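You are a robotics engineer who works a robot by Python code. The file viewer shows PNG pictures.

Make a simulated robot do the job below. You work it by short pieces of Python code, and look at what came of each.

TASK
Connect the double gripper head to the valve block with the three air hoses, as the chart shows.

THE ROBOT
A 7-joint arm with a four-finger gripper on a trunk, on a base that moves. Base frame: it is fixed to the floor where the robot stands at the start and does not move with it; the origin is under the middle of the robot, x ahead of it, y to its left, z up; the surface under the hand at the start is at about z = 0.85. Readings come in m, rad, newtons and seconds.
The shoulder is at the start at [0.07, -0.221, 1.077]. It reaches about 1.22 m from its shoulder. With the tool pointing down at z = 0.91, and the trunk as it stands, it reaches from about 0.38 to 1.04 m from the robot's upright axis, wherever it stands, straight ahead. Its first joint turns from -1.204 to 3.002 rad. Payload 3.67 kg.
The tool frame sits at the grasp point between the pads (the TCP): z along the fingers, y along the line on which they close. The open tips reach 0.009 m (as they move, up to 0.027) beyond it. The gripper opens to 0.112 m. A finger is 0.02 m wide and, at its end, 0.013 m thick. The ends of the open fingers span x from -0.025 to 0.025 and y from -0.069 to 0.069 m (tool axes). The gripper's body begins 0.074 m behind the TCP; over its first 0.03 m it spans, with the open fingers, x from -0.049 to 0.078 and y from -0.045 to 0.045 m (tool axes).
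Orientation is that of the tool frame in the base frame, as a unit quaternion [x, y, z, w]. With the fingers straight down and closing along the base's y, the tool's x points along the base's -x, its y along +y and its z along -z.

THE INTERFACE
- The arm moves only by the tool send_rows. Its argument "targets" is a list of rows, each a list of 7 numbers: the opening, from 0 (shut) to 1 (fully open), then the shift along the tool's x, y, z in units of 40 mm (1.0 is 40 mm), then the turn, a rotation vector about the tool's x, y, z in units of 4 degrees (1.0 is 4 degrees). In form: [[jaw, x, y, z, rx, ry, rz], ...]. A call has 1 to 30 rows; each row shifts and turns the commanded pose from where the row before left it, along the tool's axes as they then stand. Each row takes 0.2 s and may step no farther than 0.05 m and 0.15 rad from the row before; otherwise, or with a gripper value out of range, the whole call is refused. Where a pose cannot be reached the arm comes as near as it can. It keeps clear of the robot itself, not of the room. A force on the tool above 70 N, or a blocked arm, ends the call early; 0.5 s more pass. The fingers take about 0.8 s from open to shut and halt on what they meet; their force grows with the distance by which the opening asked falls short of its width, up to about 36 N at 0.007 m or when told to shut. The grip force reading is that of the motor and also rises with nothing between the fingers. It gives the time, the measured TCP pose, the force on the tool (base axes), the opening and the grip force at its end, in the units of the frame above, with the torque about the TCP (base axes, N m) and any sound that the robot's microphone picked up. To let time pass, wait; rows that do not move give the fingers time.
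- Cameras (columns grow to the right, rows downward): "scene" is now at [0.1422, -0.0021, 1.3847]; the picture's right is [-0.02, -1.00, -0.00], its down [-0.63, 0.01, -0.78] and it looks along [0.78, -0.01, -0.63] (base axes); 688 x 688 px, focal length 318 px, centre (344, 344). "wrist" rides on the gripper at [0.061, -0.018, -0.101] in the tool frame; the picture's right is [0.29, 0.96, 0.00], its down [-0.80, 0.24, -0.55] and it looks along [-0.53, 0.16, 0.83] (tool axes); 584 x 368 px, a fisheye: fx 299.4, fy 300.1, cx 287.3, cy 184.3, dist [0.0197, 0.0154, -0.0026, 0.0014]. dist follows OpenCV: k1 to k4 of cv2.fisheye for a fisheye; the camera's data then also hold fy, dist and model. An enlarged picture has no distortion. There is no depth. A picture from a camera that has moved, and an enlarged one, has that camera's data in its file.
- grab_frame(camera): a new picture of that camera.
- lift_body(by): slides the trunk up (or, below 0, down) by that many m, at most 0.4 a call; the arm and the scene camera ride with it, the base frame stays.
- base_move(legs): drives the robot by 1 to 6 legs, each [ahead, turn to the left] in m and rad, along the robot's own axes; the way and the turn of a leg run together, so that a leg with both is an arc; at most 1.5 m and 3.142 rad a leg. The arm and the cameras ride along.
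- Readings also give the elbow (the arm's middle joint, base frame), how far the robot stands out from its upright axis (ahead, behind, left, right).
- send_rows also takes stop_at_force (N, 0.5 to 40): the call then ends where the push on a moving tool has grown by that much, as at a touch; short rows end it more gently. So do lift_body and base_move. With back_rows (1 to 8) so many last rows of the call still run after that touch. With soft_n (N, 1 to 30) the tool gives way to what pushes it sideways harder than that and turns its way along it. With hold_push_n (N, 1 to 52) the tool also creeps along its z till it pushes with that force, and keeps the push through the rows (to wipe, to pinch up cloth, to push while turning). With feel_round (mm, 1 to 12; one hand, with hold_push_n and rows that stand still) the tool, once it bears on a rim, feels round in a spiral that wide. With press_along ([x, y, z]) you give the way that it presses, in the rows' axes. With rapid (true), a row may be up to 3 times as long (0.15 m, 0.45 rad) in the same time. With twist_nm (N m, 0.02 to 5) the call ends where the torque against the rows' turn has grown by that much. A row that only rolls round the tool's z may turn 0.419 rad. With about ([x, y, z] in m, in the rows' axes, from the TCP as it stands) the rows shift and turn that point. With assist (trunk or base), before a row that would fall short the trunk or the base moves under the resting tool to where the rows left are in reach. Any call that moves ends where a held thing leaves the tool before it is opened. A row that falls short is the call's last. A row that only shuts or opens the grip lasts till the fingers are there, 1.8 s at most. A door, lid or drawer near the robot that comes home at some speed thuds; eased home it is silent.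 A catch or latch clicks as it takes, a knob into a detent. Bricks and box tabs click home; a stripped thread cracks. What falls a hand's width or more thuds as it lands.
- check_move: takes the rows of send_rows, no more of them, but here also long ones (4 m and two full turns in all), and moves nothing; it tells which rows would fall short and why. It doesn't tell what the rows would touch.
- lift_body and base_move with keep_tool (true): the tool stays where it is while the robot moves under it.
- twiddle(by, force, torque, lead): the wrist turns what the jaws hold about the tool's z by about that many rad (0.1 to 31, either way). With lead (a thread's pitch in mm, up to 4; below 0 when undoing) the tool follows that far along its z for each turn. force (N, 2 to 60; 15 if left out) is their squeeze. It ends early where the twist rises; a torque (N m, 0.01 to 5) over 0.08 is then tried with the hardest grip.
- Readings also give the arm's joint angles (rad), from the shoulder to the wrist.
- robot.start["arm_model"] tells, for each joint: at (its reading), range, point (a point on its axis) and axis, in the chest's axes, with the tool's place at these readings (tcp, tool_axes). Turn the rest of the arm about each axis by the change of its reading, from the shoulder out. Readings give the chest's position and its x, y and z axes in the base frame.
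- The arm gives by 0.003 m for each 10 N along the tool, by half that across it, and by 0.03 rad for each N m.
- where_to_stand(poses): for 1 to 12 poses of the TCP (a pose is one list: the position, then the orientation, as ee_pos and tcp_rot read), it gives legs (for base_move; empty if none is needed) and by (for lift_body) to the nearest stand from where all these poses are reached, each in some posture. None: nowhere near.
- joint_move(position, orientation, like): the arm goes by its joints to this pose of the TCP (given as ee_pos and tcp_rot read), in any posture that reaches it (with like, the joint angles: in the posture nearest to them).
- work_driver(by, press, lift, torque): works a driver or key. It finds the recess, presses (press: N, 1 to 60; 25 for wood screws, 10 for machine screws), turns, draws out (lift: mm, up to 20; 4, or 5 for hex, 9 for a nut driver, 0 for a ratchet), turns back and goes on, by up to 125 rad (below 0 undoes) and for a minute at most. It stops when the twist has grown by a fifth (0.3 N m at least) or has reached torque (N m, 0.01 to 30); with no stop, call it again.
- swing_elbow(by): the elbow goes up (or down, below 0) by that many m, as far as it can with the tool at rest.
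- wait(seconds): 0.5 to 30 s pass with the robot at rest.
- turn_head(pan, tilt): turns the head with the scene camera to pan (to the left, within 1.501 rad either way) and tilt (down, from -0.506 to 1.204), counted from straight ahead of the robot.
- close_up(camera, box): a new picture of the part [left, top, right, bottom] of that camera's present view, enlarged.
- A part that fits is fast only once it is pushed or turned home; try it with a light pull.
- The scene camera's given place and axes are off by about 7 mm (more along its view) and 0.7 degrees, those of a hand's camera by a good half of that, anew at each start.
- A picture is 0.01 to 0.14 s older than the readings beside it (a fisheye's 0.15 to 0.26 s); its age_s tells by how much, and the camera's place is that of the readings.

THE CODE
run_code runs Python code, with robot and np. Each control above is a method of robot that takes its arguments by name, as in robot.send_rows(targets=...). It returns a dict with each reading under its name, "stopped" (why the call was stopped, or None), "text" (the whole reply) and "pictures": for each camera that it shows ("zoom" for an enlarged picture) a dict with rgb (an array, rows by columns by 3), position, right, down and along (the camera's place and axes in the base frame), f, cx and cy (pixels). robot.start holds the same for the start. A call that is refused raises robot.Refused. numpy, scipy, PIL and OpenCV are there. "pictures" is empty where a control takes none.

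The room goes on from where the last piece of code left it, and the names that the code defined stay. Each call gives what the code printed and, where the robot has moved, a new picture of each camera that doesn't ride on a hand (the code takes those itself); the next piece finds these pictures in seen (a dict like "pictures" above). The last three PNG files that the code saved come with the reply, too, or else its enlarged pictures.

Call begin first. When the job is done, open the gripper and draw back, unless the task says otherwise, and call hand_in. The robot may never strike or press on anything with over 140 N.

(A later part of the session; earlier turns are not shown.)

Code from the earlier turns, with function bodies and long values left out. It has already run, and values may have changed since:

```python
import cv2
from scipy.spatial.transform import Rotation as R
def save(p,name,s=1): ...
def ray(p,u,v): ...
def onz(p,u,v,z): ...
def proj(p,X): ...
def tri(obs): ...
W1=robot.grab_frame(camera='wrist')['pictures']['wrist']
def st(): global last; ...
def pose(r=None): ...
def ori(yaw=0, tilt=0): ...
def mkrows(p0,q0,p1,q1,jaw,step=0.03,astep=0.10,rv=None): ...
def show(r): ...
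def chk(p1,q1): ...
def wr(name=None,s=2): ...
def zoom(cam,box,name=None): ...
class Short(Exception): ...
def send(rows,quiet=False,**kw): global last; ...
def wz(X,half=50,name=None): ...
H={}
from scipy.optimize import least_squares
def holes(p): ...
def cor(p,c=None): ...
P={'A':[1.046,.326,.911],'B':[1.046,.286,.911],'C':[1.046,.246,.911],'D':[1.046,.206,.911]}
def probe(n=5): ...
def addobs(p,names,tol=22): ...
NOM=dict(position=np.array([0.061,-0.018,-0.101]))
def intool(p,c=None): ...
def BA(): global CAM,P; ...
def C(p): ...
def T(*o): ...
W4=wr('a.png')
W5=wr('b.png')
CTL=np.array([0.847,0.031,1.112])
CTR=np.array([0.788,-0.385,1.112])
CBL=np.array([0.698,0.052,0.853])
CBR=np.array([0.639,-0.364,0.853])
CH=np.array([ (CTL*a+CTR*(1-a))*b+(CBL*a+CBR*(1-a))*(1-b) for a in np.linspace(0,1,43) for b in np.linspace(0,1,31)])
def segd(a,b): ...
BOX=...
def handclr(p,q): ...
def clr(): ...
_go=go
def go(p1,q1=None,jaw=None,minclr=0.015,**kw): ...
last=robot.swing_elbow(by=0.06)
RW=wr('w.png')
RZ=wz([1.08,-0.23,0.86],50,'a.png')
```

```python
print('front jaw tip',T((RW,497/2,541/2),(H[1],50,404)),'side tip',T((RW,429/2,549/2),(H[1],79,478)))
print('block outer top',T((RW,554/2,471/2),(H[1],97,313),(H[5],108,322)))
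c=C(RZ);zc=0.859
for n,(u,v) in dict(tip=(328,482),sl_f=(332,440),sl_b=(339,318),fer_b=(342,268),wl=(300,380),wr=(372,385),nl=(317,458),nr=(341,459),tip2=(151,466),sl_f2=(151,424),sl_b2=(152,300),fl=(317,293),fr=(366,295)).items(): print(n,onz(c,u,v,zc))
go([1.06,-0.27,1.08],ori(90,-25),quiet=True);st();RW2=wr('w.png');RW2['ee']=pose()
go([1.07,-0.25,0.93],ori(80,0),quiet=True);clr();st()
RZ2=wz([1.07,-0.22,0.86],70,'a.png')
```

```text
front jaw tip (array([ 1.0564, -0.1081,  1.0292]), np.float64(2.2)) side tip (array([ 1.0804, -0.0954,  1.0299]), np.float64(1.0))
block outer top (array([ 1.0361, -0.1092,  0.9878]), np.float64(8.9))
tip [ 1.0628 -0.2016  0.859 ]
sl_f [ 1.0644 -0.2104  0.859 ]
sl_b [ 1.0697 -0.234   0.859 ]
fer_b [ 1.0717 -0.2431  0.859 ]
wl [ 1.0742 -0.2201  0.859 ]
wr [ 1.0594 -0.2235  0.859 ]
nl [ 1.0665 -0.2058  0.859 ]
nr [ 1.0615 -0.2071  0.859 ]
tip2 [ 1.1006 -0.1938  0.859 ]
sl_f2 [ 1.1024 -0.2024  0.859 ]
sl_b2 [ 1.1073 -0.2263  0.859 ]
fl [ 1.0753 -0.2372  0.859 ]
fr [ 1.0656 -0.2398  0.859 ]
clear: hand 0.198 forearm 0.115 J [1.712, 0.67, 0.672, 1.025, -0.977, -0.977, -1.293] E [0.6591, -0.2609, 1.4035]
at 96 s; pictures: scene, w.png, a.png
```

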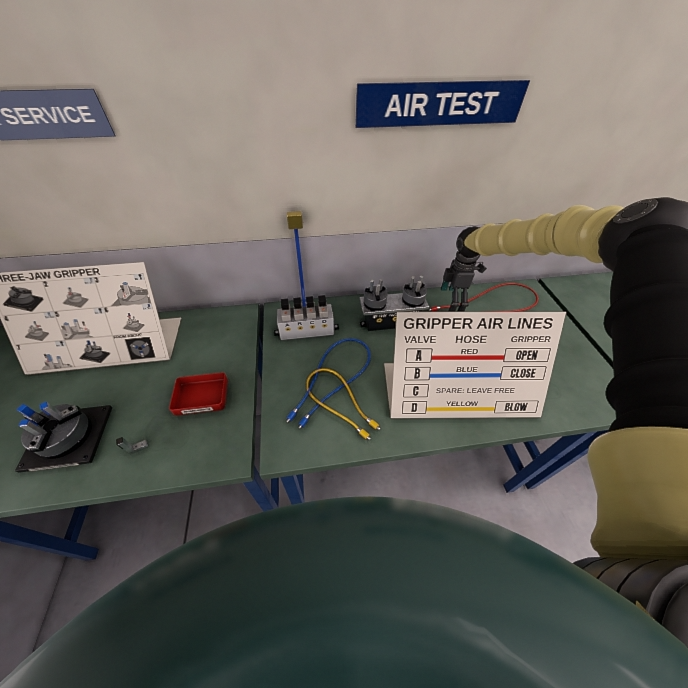

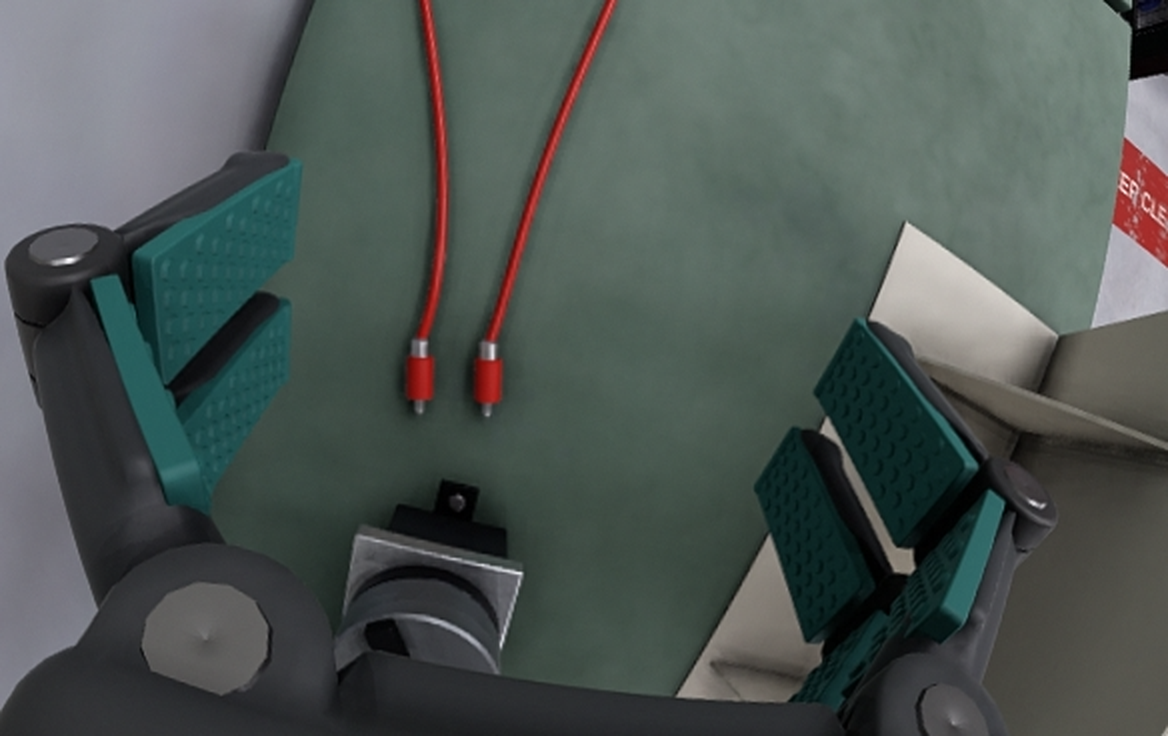

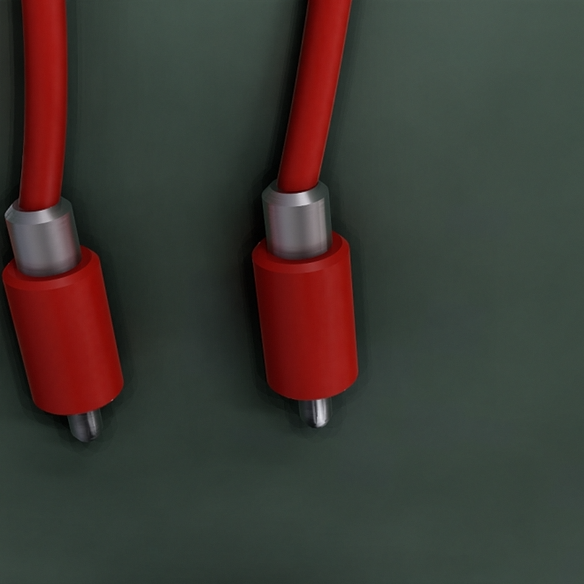

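```python
go([1.05,-0.25,1.12],ori(70,0),quiet=True)
go([1.0,-0.15,1.20],ori(30,0),quiet=True)
go([0.97,0.20,1.22],ori(0,-10),quiet=True)
go([0.80,0.22,1.20],ori(0,-30),quiet=True);clr()
def ortho(p,x0,x1,y0,y1,z=0.855,res=0.0007,name=None,grid=0.05):
    xs=np.arange(x1,x0,-res);ys=np.arange(y1,y0,-res)
    X,Y=np.meshgrid(xs,ys,indexing='ij');D=np.stack([X,Y,np.full_like(X,z)],-1)-p['position']
    c=np.stack([D@p['right'],D@p['down'],D@p['along']],-1);a=c[...,0]/c[...,2];b=c[...,1]/c[...,2]
    if p.get('model')=='fisheye':
        r=np.hypot(a,b);t=np.arctan(r);k=p['dist'];td=t*(1+k[0]*t**2+k[1]*t**4+k[2]*t**6+k[3]*t**8);a=a*td/r;b=b*td/r
    u=p['cx']+p['f']*a-.5;v=p['cy']+p.get('fy',p['f'])*b-.5;u[c[...,2]<=0]=-10
    im=cv2.remap(p['rgb'],u.astype(np.float32),v.astype(np.float32),cv2.INTER_CUBIC)
    ov=im.copy()
    for x in np.arange(np.ceil(x0/grid)*grid,x1,grid):
        i=int(round((x1-x)/res));cv2.line(ov,(0,i),(im.shape[1],i),(255,255,255),1);cv2.putText(im,'%.2f'%x,(2,i-2),0,0.4,(255,255,255),1)
    for y in np.arange(np.ceil(y0/grid)*grid,y1,grid):
        j=int(round((y1-y)/res));cv2.line(ov,(j,0),(j,im.shape[0]),(255,255,255),1);cv2.putText(im,'%.2f'%y,(j+2,12),0,0.4,(255,255,255),1)
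    im=cv2.addWeighted(im,0.8,ov,0.2,0)
    if name: save(im,name)
    return im
def wfull(name=None):
    p=wr(name);p['ee']=pose();return p
st();M=zoom('wrist',[110,0,478,368]);M['ee']=pose()
ortho(C(M),0.58,1.08,-0.08,0.45,name='a.png',res=0.0006);
```

```text
clear: hand 0.131 forearm 0.289 J [2.26, 0.25, 0.632, 1.754, -0.426, -1.262, 0.693] E [0.6502, -0.0636, 1.6792]
at 106 s; pictures: scene, a.png
```

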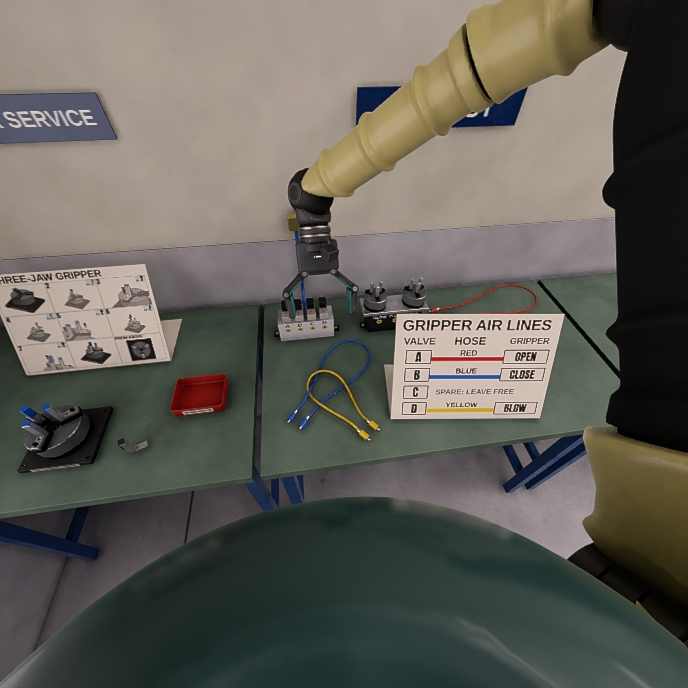

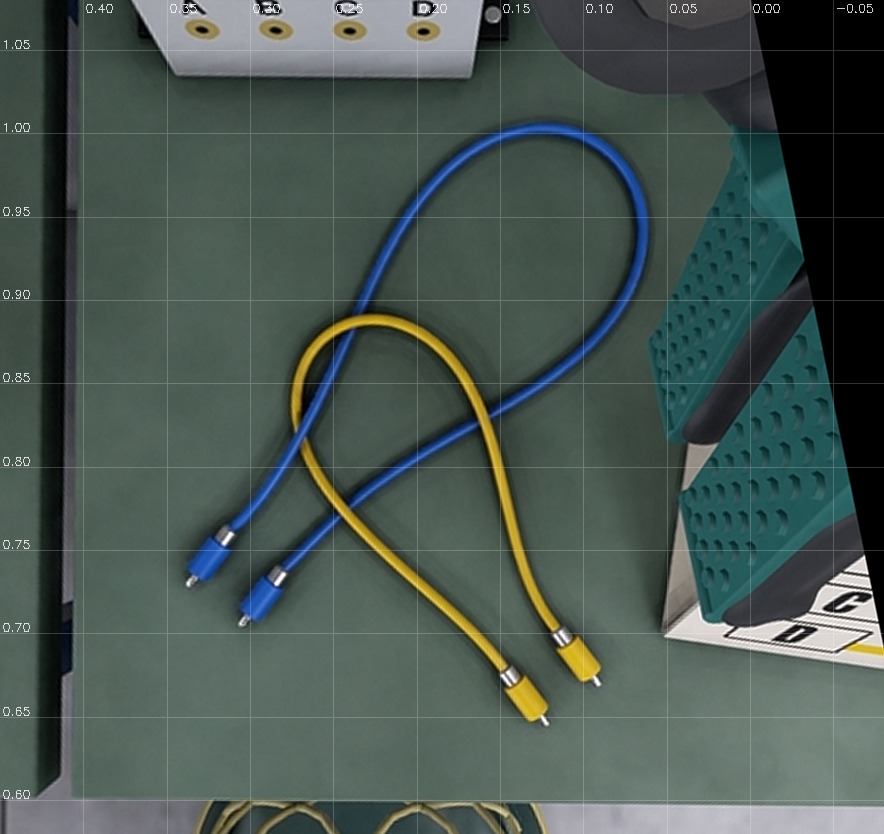

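```python
def turnto(p1,yaw0,yaw1,tilt=4,**kw):
    p0,_=pose();n=max(1,int(np.ceil(abs(yaw1-yaw0)/80)))
    for i in range(1,n+1):
        r=go(p0+(np.array(p1)-p0)*i/n,ori(yaw0+(yaw1-yaw0)*i/n,tilt),quiet=True,**kw)
    return r
go([0.80,0.28,1.10],ori(0,0),quiet=True)
turnto([0.76,0.31,0.97],0,140);clr()
st();p=wz([0.74,0.325,0.8575],60,'a.png')
ortho(C(p),0.69,0.79,0.27,0.37,z=0.8575,res=0.00015,name='b.png',grid=0.01)
JAW=0.23;send([[JAW,0,0,0,0,0,0]]*2)
wr('w.png');
```

```text
clear: hand 0.153 forearm 0.210 J [1.953, 0.175, 0.724, 1.955, -1.337, -0.696, -0.972] E [0.7273, -0.0222, 1.5451]
t 116.1 p [0.7603 0.3099 0.9693] -x [-0.765  0.64   0.069] z [-0.055  0.041 -0.998] F [-0.4, 0.0, -0.1] T [-0.02, 0.0, 0.01] w 0.0257 g 0.1 stop None
    ['mean force: [0.15, -0.06, -0.03]', "joints allow a turn about the tool's z of: [4.363, -2.094]"]
at 116 s; pictures: scene, a.png, b.png, w.png
```

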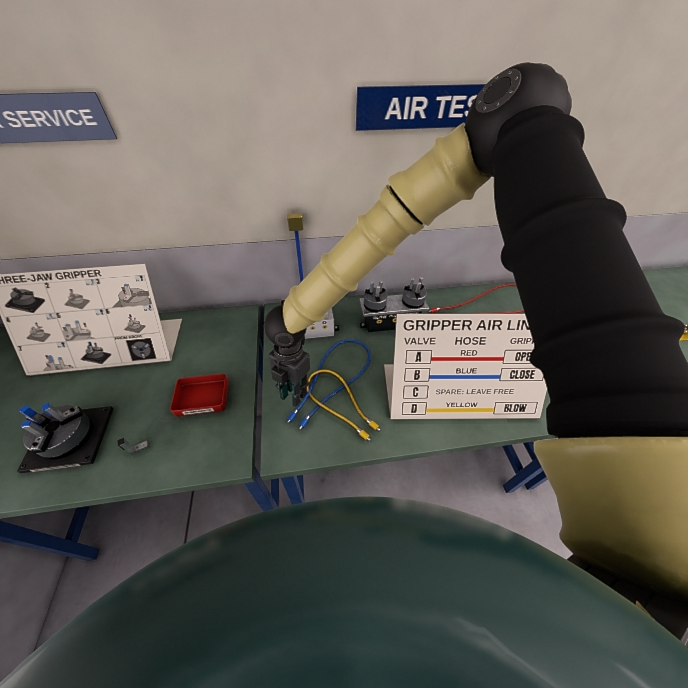

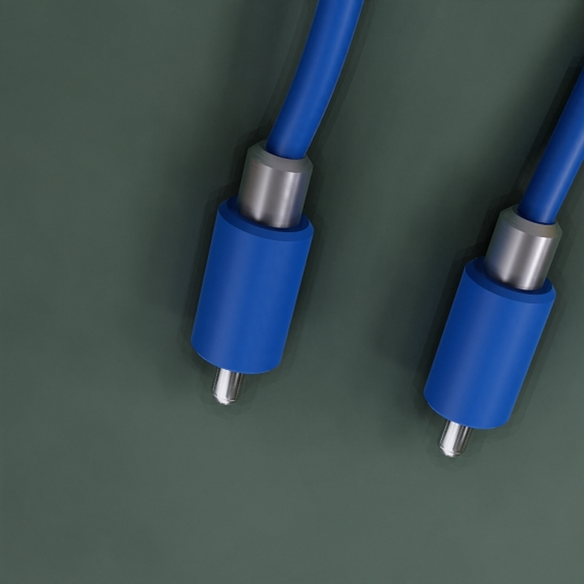

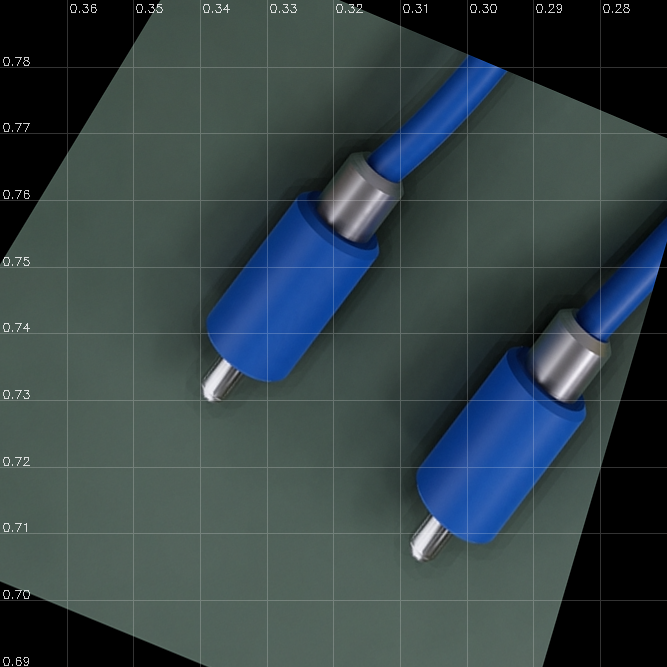

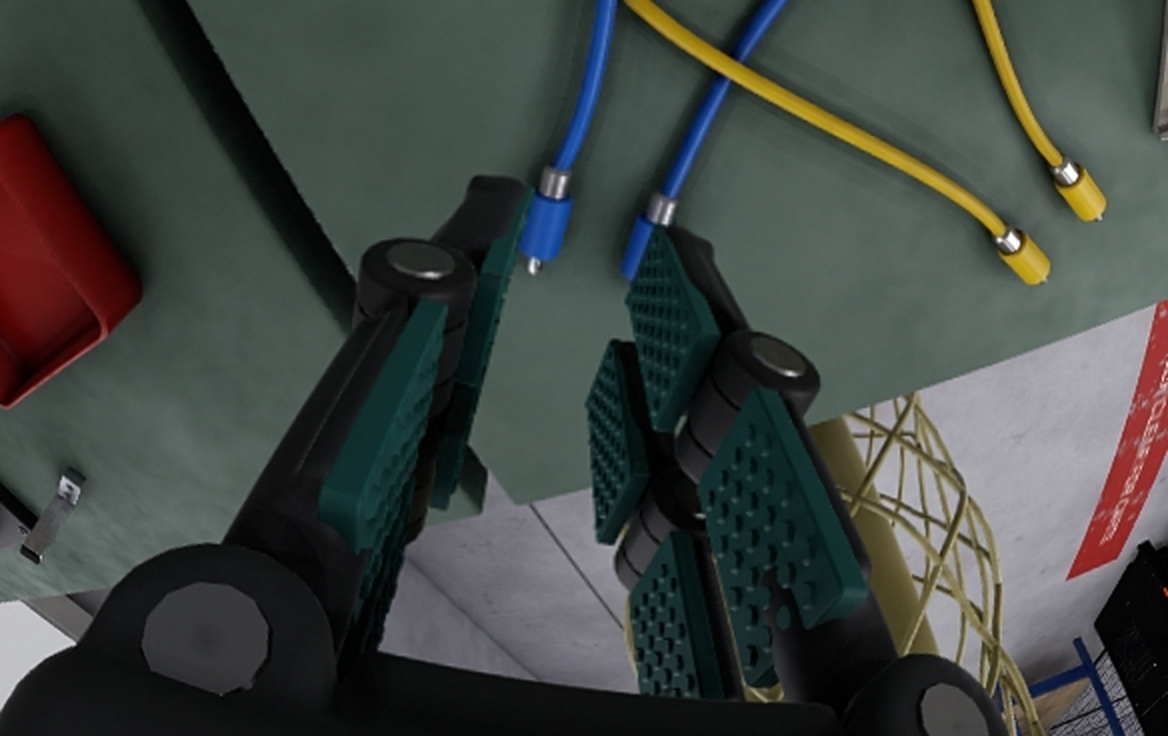

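```python
def colmask(p,col):
    hsv=cv2.cvtColor(p['rgb'],cv2.COLOR_RGB2HSV).astype(int);h,s,v=hsv[...,0],hsv[...,1],hsv[...,2]
    if col=='b': m=(h>98)&(h<122)&(s>130)&(v>35)
    if col=='y': m=(h>17)&(h<33)&(s>130)&(v>50)
    if col=='r': m=((h<8)|(h>172))&(s>130)&(v>35)
    return m.astype(np.uint8)
def projN(p,X):
    d=X-p['position'];return np.stack([p['cx']+p['f']*(d@p['right'])/(d@p['along']),p['cy']+p['f']*(d@p['down'])/(d@p['along'])],-1)
TH=np.linspace(0,2*np.pi,48,endpoint=False)
def rings(c,a,prof):
    u=np.cross(a,[0,0,1.]);u/=np.linalg.norm(u);v=np.cross(a,u)
    return np.concatenate([c+a*s+r*(np.outer(np.cos(TH),u)+np.outer(np.sin(TH),v)) for s,r in prof])
SR,SL=0.0075,0.024
def sprof(r=None,L=None):
    r=r or SR;L=L or SL
    return [(-L/2,r-.001),(-L/2+.001,r),(L/2-.001,r),(L/2,r-.001)]
DIRS=np.stack([np.cos(TH),np.sin(TH)],1)
def fitplug(p,col,guess,yaw,z=0.8575,free=False,name=None):
    c=C(p);m=cv2.morphologyEx(colmask(p,col),cv2.MORPH_OPEN,np.ones((3,3),np.uint8))
    n,lab,stt,cen=cv2.connectedComponentsWithStats(m)
    uv=proj(c,[guess[0],guess[1],z]);i=min([k for k in range(1,n) if stt[k,4]>300],key=lambda k:np.linalg.norm(cen[k]-uv))
    pts=np.argwhere(lab==i)[:,::-1]+0.5;sup=(pts@DIRS.T).max(0)+0.5
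    def un(x):
        pit=x[4] if free=='pose' else 0
        a=np.array([np.cos(x[2])*np.cos(pit),np.sin(x[2])*np.cos(pit),np.sin(pit)])
        return np.array([x[0],x[1],x[3] if free=='pose' else z]),a,(sprof(x[3],x[4]) if free=='size' else sprof())
    def f(x): return (projN(c,rings(*un(x)))@DIRS.T).max(0)-sup
    x0=[guess[0],guess[1],np.radians(yaw)]+{'size':[SR,SL],'pose':[z,0],False:[]}[free]
    s=least_squares(f,x0,x_scale=[.001,.001,.02,.001,.02][:len(x0)],loss='soft_l1')
    cc,a,pr=un(s.x)
    print('plug centre',cc,'yaw %.1f'%np.degrees(s.x[2]),s.x[3:],'rms px %.2f'%np.sqrt(np.mean(s.fun**2)))
    if name:
        im=p['rgb'].copy();cv2.polylines(im,[cv2.convexHull(projN(c,rings(cc,a,pr)).astype(np.int32))],True,(0,255,0),1)
        cv2.circle(im,tuple(int(t) for t in proj(c,cc+a*(SL/2+.010))),3,(255,0,255),1);save(im,name)
    return cc,np.degrees(s.x[2])
fitplug(p,'b',[0.747,0.326],145,free='size');fitplug(p,'b',[0.722,0.295],145,free='size');fitplug(RZ2,'r',[1.067,-0.222],102,free='size')
B1,B1y=fitplug(p,'b',[0.747,0.326],145,name='a.png')
go([0.82,0.36,0.90],ori(145,4),quiet=True)
r=go([0.82,0.36,0.865],stop_at_force=3,step=0.004)
show(st())
go(pose()[0]+[0,0,0.03],quiet=True);
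```

```text
plug centre [0.7473 0.326  0.8575] yaw 142.9 [0.0077 0.0241] rms px 1.14
plug centre [0.7236 0.2949 0.8575] yaw 142.6 [0.0077 0.024 ] rms px 0.97
plug centre [ 1.0651 -0.2206  0.8575] yaw 101.6 [0.0076 0.024 ] rms px 1.49
plug centre [0.7473 0.3261 0.8575] yaw 143.1 [] rms px 1.45
t 119.3 p [0.8195 0.3605 0.8774] -x [-0.818  0.571  0.071] z [-0.058  0.041 -0.997] F [-0.1, 1.2, 0.2] T [-0.01, 0.02, 0.0] w 0.0257 g 0.1 stop stopped in row 7: the force on the tool changed by as much as was asked; the commanded pose now lies on the row's line, as far along as the tool got
    ["joints allow a turn about the tool's z of: [5.061, -1.745]", "stopped in row 7: the force on the tool changed by as much as was asked; the commanded pose now lies on the row's line, as far along as the tool got"]
t 119.8 p [0.8195 0.3605 0.8774] -x [-0.818  0.571  0.071] z [-0.058  0.041 -0.997] F [0.8, 0.1, 0.8] T [0.0, -0.04, -0.01] w 0.0257 g 0.1 stop None
    ['mean force: [-0.27, 0.07, 1.07]']
at 120 s; pictures: scene, a.png
```

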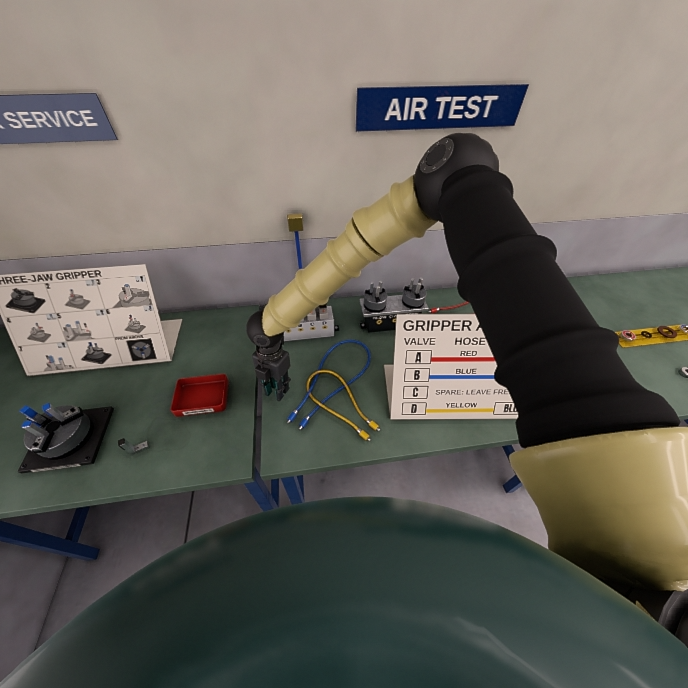

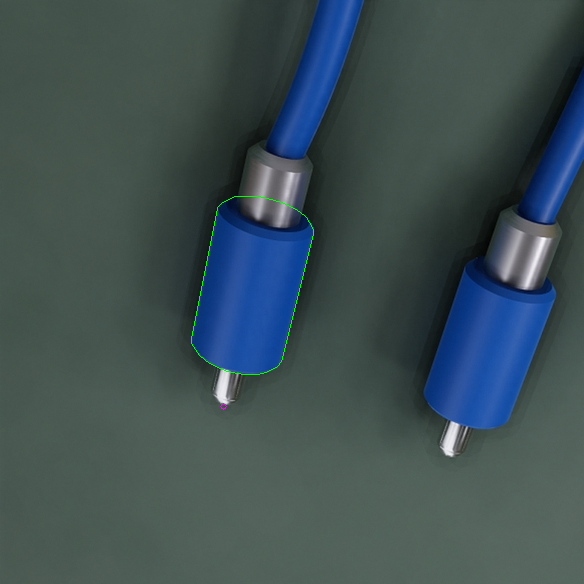

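```python
SR=0.0076
def hd(y): return np.array([np.cos(np.radians(y)),np.sin(np.radians(y)),0])
def campose(p):
    # tool pose as the camera's data give it
    A=np.stack([p['right'],p['down'],p['along']],1);B=np.stack([NOM['right'],NOM['down'],NOM['along']],1)
    q=R.from_matrix(A@B.T);return p['position']-q.apply(NOM['position']),q
def rel(d,q1=None,step=0.01,**kw):
    p,q=pose();return go(p+np.array(d,float),q1,step=step,**kw)
def hover(c,yaw,col,h=0.022,z=0.8575,name='a.png',fw=0.0245):
    go(c-hd(yaw)*fw+[0,0,0.0215+h],ori(yaw,4),quiet=True,step=0.02);st()
    p=wz(c,60);c2,y2=fitplug(p,col,c,yaw,z=z,name=name)
    t,q=campose(p);d=c2-hd(y2)*fw+[0,0,0.0215]-t;d[2]=(d[2]+(c2[2]+0.0215-pose()[0][2]))/2
    print('needed shift',d,'yaw',y2)
    return d,y2,c2
d,y2,c2=hover(B1,B1y,'b')
```

```text
plug centre [0.7476 0.3241 0.8575] yaw 142.9 [] rms px 2.21
needed shift [-0.0012 -0.002  -0.0238] yaw 142.88990948333287
at 122 s; pictures: scene, a.png
```

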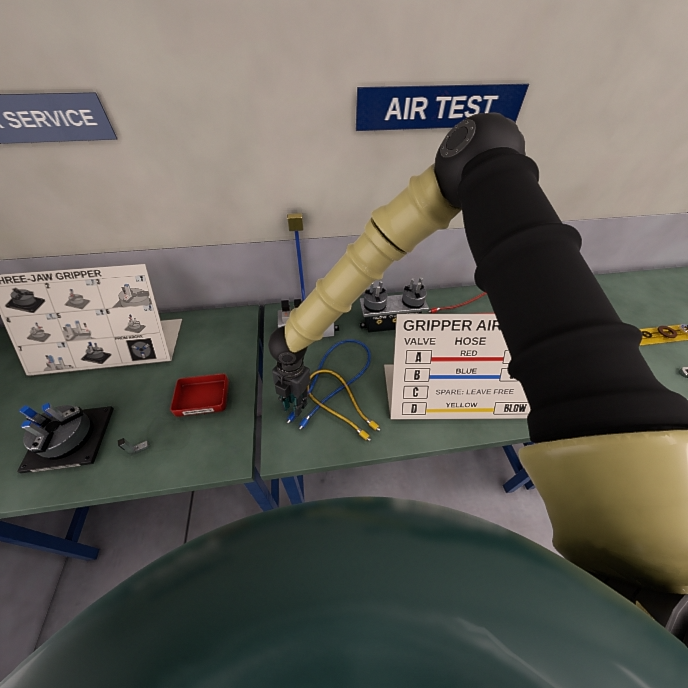

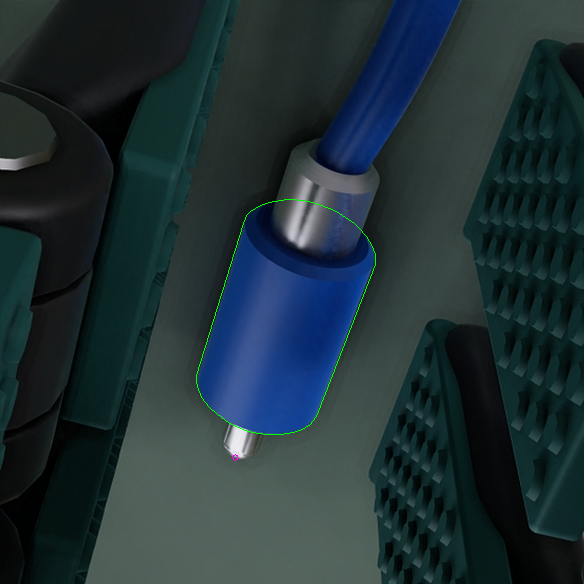

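```python
def jaw(j,n=2,quiet=False):
    global JAW
    JAW=j;return send([[j,0,0,0,0,0,0]]*n,quiet)
def inhand(name='a.png',half=70):
    w=wr();u,v=proj(intool(w),[-0.02,0,0.022])
    p=zoom('wrist',[u-half,v-half,u+half,v+half],name);p['ee']=pose();return p
def descend(d,yaw):
    rel([d[0],d[1],0],ori(yaw,4),quiet=True)
    r=rel([0,0,d[2]],step=0.005,stop_at_force=3)
    if r['stopped']: rel([0,0,0.001],quiet=True)
descend(d,y2)
I0=inhand('a.png')
jaw(0.0,3)
I1=inhand('b.png')
```

```text
t 124.7 p [0.7671 0.3095 0.8783] -x [-0.794  0.604  0.07 ] z [-0.055  0.044 -0.998] F [0.3, 0.4, 0.9] T [-0.04, -0.01, 0.04] w 0.0257 g 0.1 stop stopped in row 5: the force on the tool changed by as much as was asked; the commanded pose now lies on the row's line, as far along as the tool got
    ["joints allow a turn about the tool's z of: [5.411, -1.92]", "stopped in row 5: the force on the tool changed by as much as was asked; the commanded pose now lies on the row's line, as far along as the tool got"]
t 126.2 p [0.7651 0.3089 0.8801] -x [-0.792  0.607  0.067] z [-0.054  0.039 -0.998] F [0.5, -0.6, 1.2] T [-0.02, -0.02, 0.01] w 0.0149 g 35.8 stop None
    ['mean force: [-0.01, -0.2, 0.38]', "joints allow a turn about the tool's z of: [5.411, -1.92]"]
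at 126 s; pictures: scene, a.png, b.png
```

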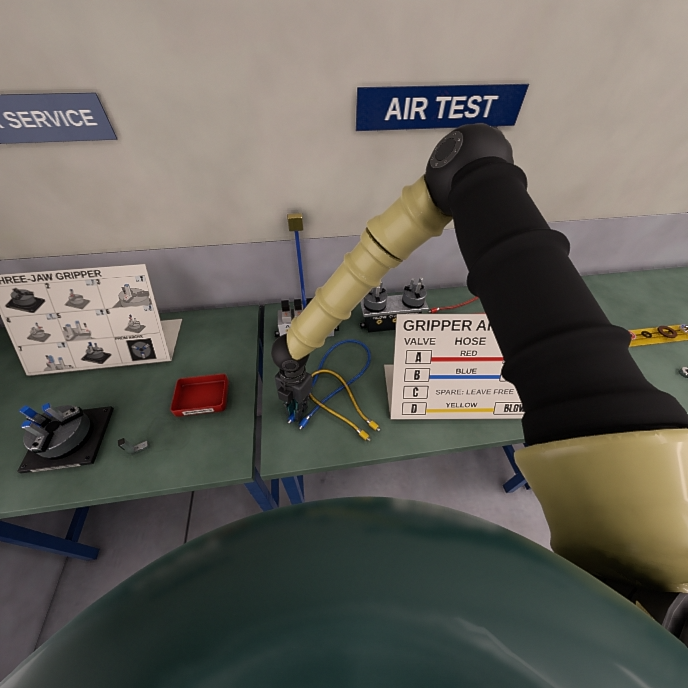

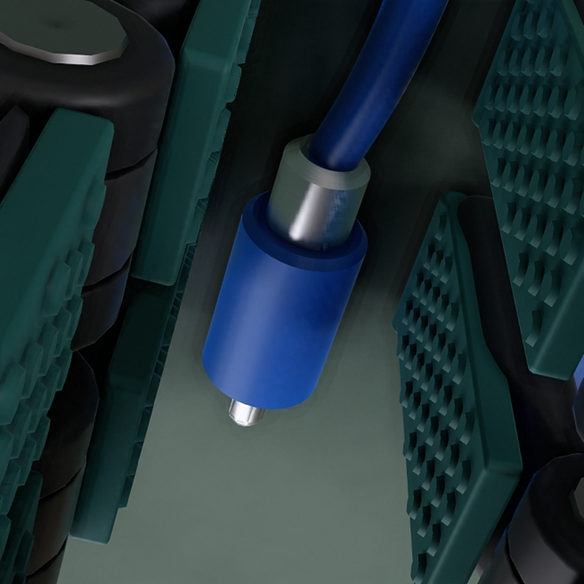

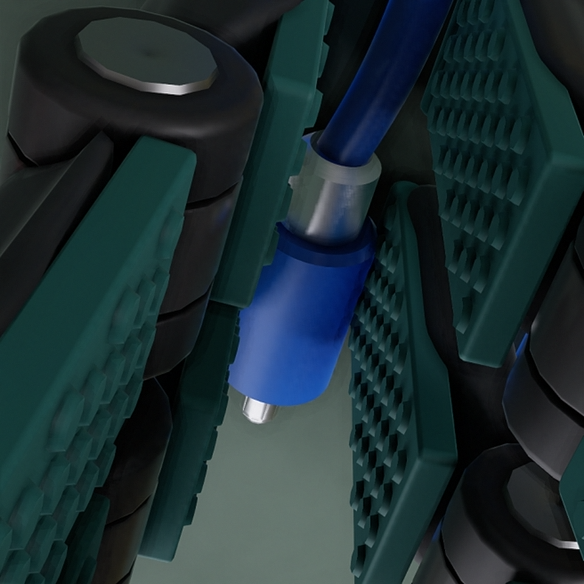

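```python
rel([0.006,-0.004,0.035],quiet=True);show(last)
I2=inhand('a.png')
go([0.768,0.25,0.915],ori(165,4),step=0.01,astep=0.05,quiet=True)
go([0.775,0.185,0.905],ori(185,4),step=0.01,astep=0.05);clr()
st();wr('w.png')
zoom('scene',[265,320,405,460],'b.png');
```

```text
t 127.5 p [0.7714 0.3052 0.916 ] -x [-0.793  0.605  0.067] z [-0.054  0.039 -0.998] F [0.1, -0.4, -1.1] T [-0.02, 0.02, 0.03] w 0.0149 g 35.3 stop None
    ["joints allow a turn about the tool's z of: [4.887, -1.92]"]
t 131.6 p [0.7762 0.1862 0.904 ] -x [-0.994 -0.088  0.072] z [-0.072 -0.005 -0.997] F [-0.1, -0.3, 0.0] T [0.0, 0.0, -0.01] w 0.0149 g 35.4 stop None
    ["joints allow a turn about the tool's z of: [6.283, -1.047]"]
clear: hand 0.065 forearm 0.092 J [1.881, 0.328, 0.602, 1.95, -1.461, -0.686, -1.852] E [0.7207, -0.1076, 1.5033]
at 132 s; pictures: scene, a.png, w.png, b.png
```

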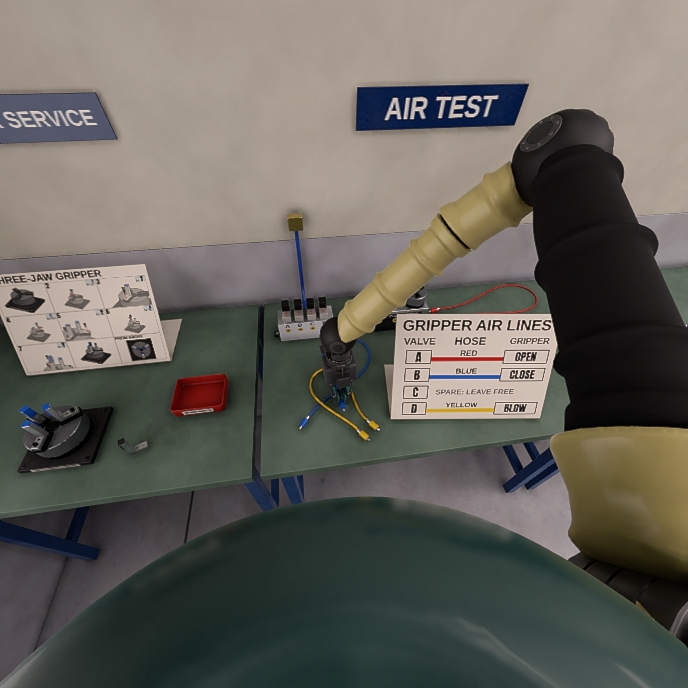

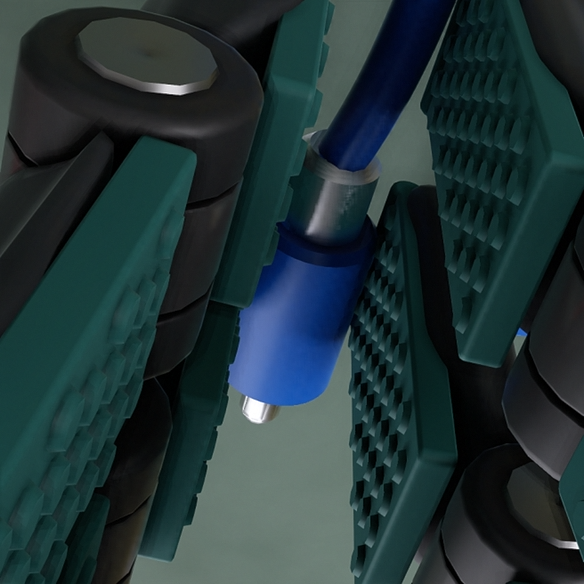

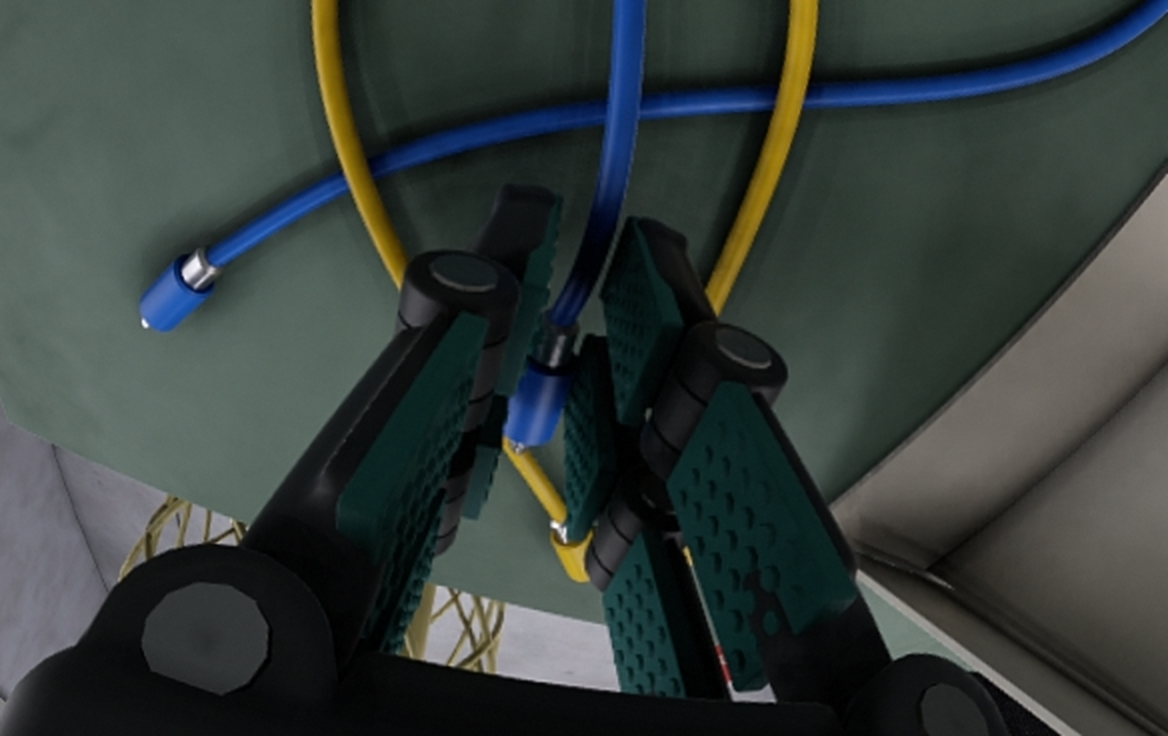

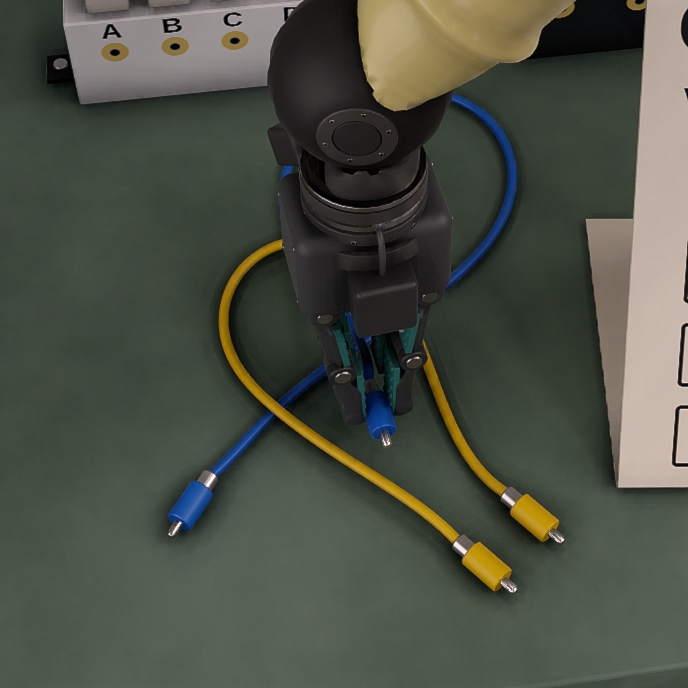

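```python
r=go([0.775,0.183,0.883],step=0.005,stop_at_force=3)
jaw(0.22,2,quiet=True)
rel([0,0,0.06],quiet=True,step=0.02)
go([0.76,0.20,1.02],ori(160,0),quiet=True,jaw=0.8)
st();M=wfull('w.png');clr()
ortho(C(M),0.58,1.08,-0.0,0.75,name='a.png',res=0.0008);
```

```text
t 133.6 p [0.7736 0.1831 0.8835] -x [-0.994 -0.088  0.072] z [-0.072 -0.005 -0.997] F [-0.2, 0.1, -0.4] T [-0.03, 0.04, 0.02] w 0.0149 g 35.7 stop None
    ["joints allow a turn about the tool's z of: [6.283, -1.047]"]
clear: hand 0.077 forearm 0.176 J [2.098, 0.332, 0.623, 2.103, -1.408, -0.705, -1.353] E [0.6842, -0.1063, 1.6044]
at 138 s; pictures: scene, w.png, a.png
```

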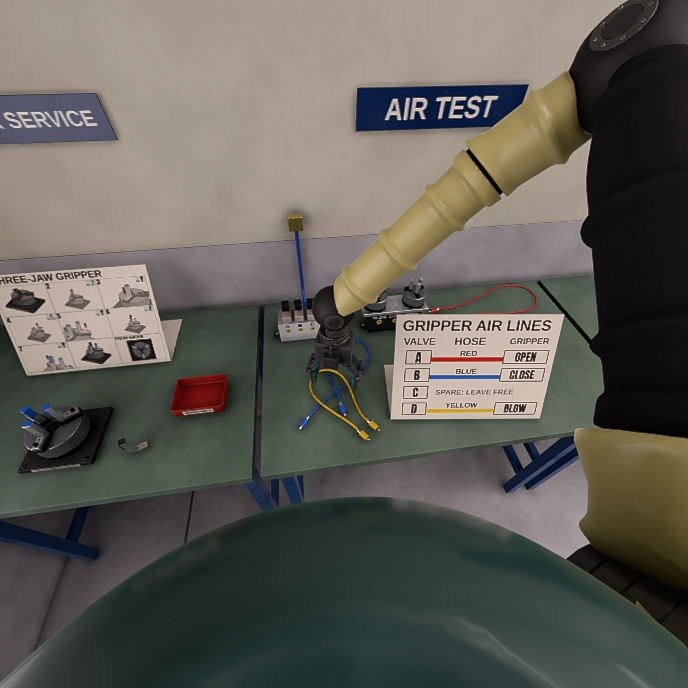

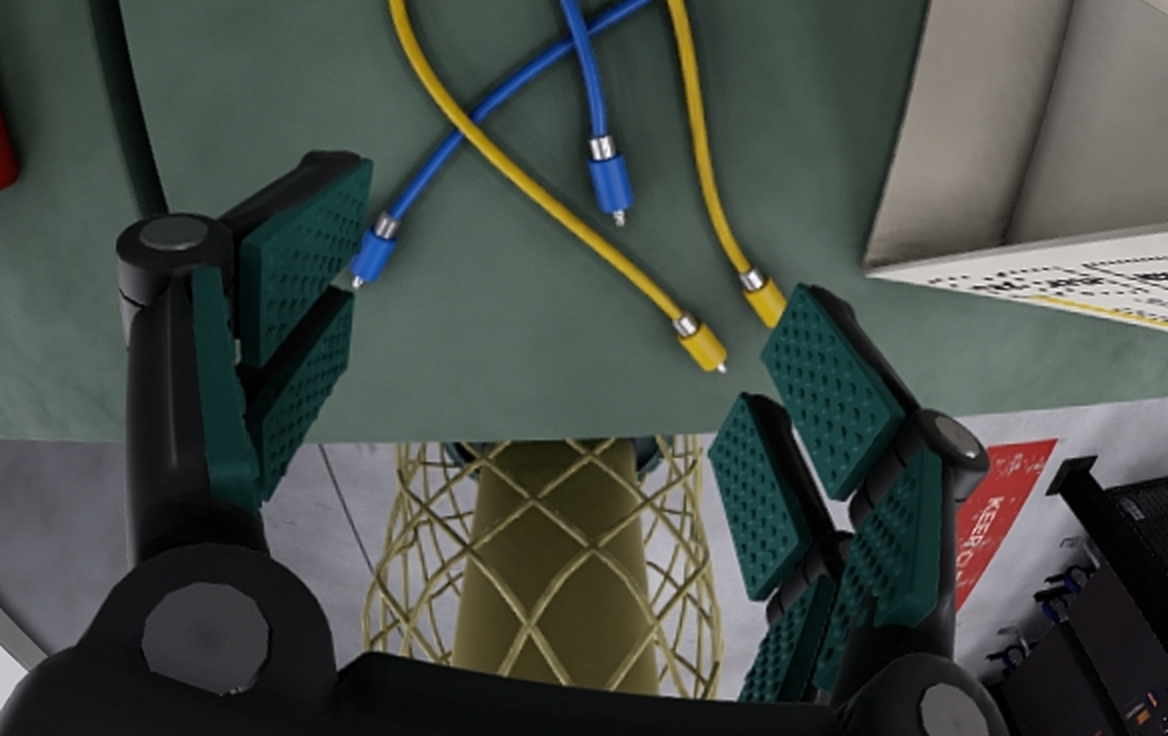

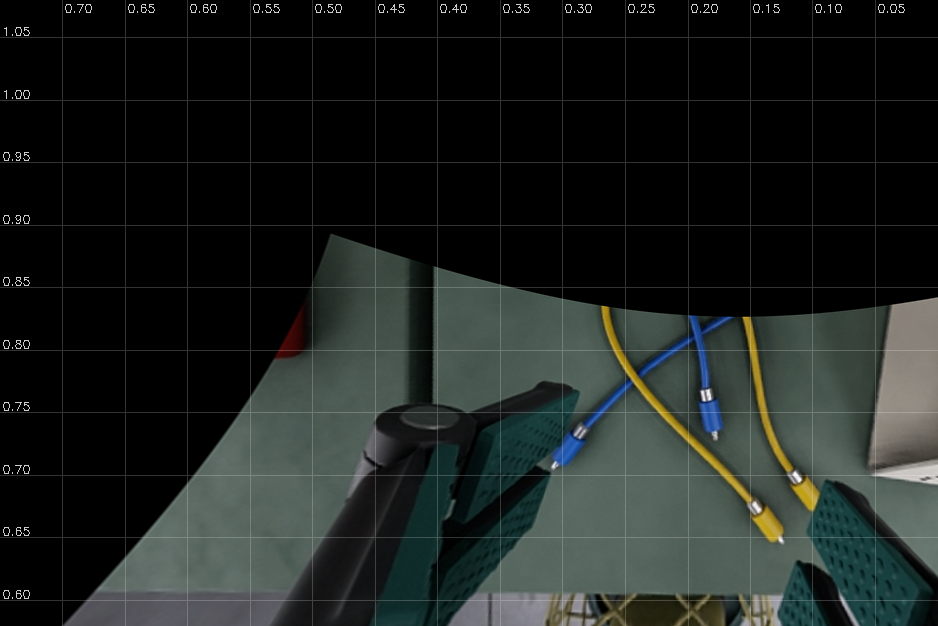

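```python
go([0.70,0.165,0.97],ori(212,4),quiet=True);clr()
st();p=wz([0.672,0.12,0.8575],65)
Y2,Y2y=fitplug(p,'y',[0.686,0.103],212)
Y1,Y1y=fitplug(p,'y',[0.662,0.134],215,name='b.png')
jaw(0.23,quiet=True)
d,y2,c2=hover(Y1,Y1y,'y');clr()
```

```text
clear: hand 0.050 forearm 0.154 J [2.023, 0.372, 0.583, 2.189, -1.562, -0.719, -2.14] E [0.6935, -0.1255, 1.5624]
plug centre [0.6864 0.1062 0.8575] yaw 217.0 [] rms px 1.33
plug centre [0.6624 0.1377 0.8575] yaw 217.9 [] rms px 1.45
plug centre [0.663  0.1384 0.8575] yaw 217.7 [] rms px 3.32
needed shift [ 0.0012  0.0002 -0.0211] yaw 217.74967222059882
clear: hand 0.026 forearm 0.129 J [1.915, 0.34, 0.517, 2.166, -1.747, -0.654, -2.098] E [0.7135, -0.1083, 1.518]
at 143 s; pictures: scene, b.png, a.png
```

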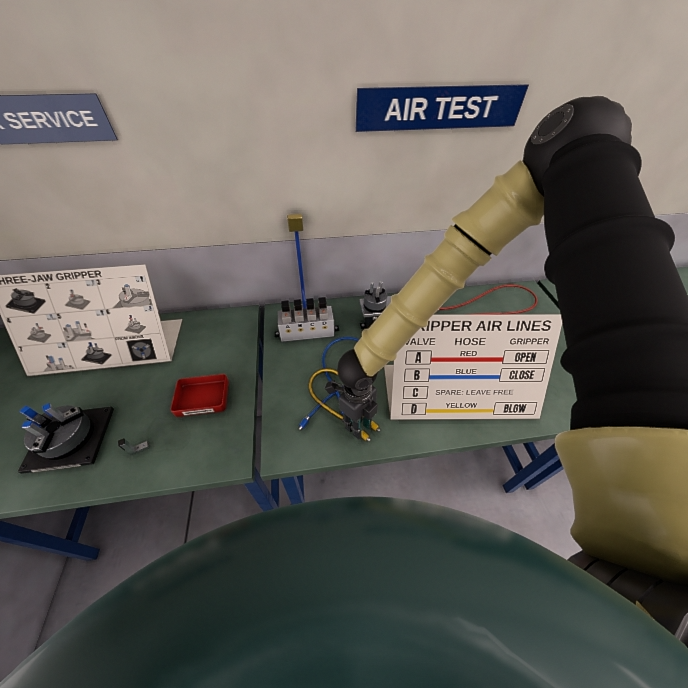

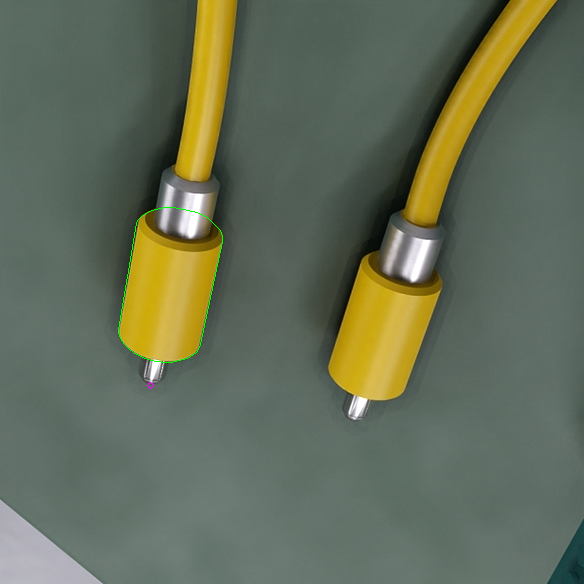

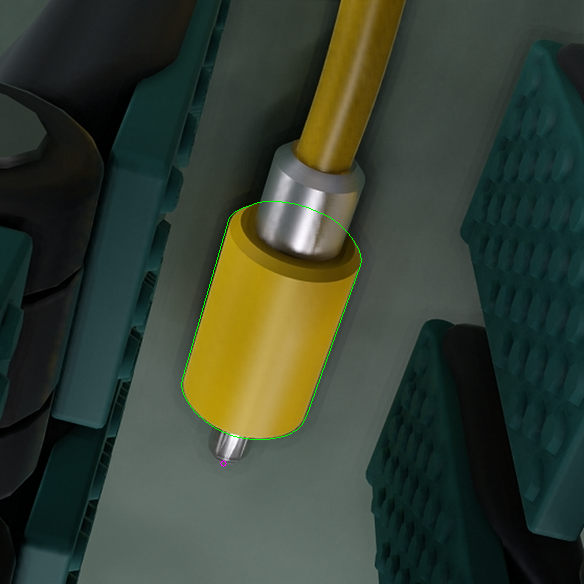

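```python
def setbox():
    w=0.032+0.045*max(JAW,0.15)
    BOX[0]=([-0.026,-max(w,0.045),-0.074],[0.026,max(w,0.045),0.027])
setbox()
def descend(d,yaw):
    rel([d[0],d[1],0],ori(yaw,4),quiet=True)
    r=rel([0,0,d[2]-0.002],step=0.005,stop_at_force=3,quiet=True)
    if r['stopped']: rel([0,0,0.001],quiet=True)
descend(d,y2)
I0=inhand('a.png');c0,y0=fitplug(I0,'y',c2,y2)
t,q=campose(I0);print('in tool',q.inv().apply(c0-t))
jaw(0.0,3)
rel([0,0.004,0.03],quiet=True);show(last)
I1=inhand('b.png')
```

```text
t 145.8 p [0.6826 0.1527 0.8793] -x [-0.787 -0.614  0.068] z [-0.057 -0.038 -0.998] F [1.2, 0.3, -0.1] T [0.01, -0.03, -0.03] w 0.0264 g 0.1 stop stopped in row 5: the force on the tool changed by as much as was asked; the commanded pose now lies on the row's line, as far along as the tool got
    ["joints allow a turn about the tool's z of: [5.236, -2.269]", "stopped in row 5: the force on the tool changed by as much as was asked; the commanded pose now lies on the row's line, as far along as the tool got"]
plug centre [0.6626 0.1384 0.8575] yaw 219.1 [] rms px 7.73
in tool [-0.0236  0.0005  0.0243]
t 147.1 p [0.6823 0.1527 0.8794] -x [-0.788 -0.612  0.068] z [-0.053 -0.043 -0.998] F [-0.7, 0.5, 0.7] T [-0.02, 0.05, 0.04] w 0.0148 g 35.3 stop None
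    ['mean force: [-0.16, -0.04, 0.88]', "joints allow a turn about the tool's z of: [5.236, -2.269]"]
t 148.5 p [0.6816 0.1556 0.9096] -x [-0.788 -0.612  0.068] z [-0.053 -0.043 -0.998] F [-0.3, -0.6, 0.3] T [0.0, -0.02, -0.04] w 0.0148 g 35.6 stop None
    ["joints allow a turn about the tool's z of: [5.236, -0.873]"]
at 149 s; pictures: scene, a.png, b.png
```

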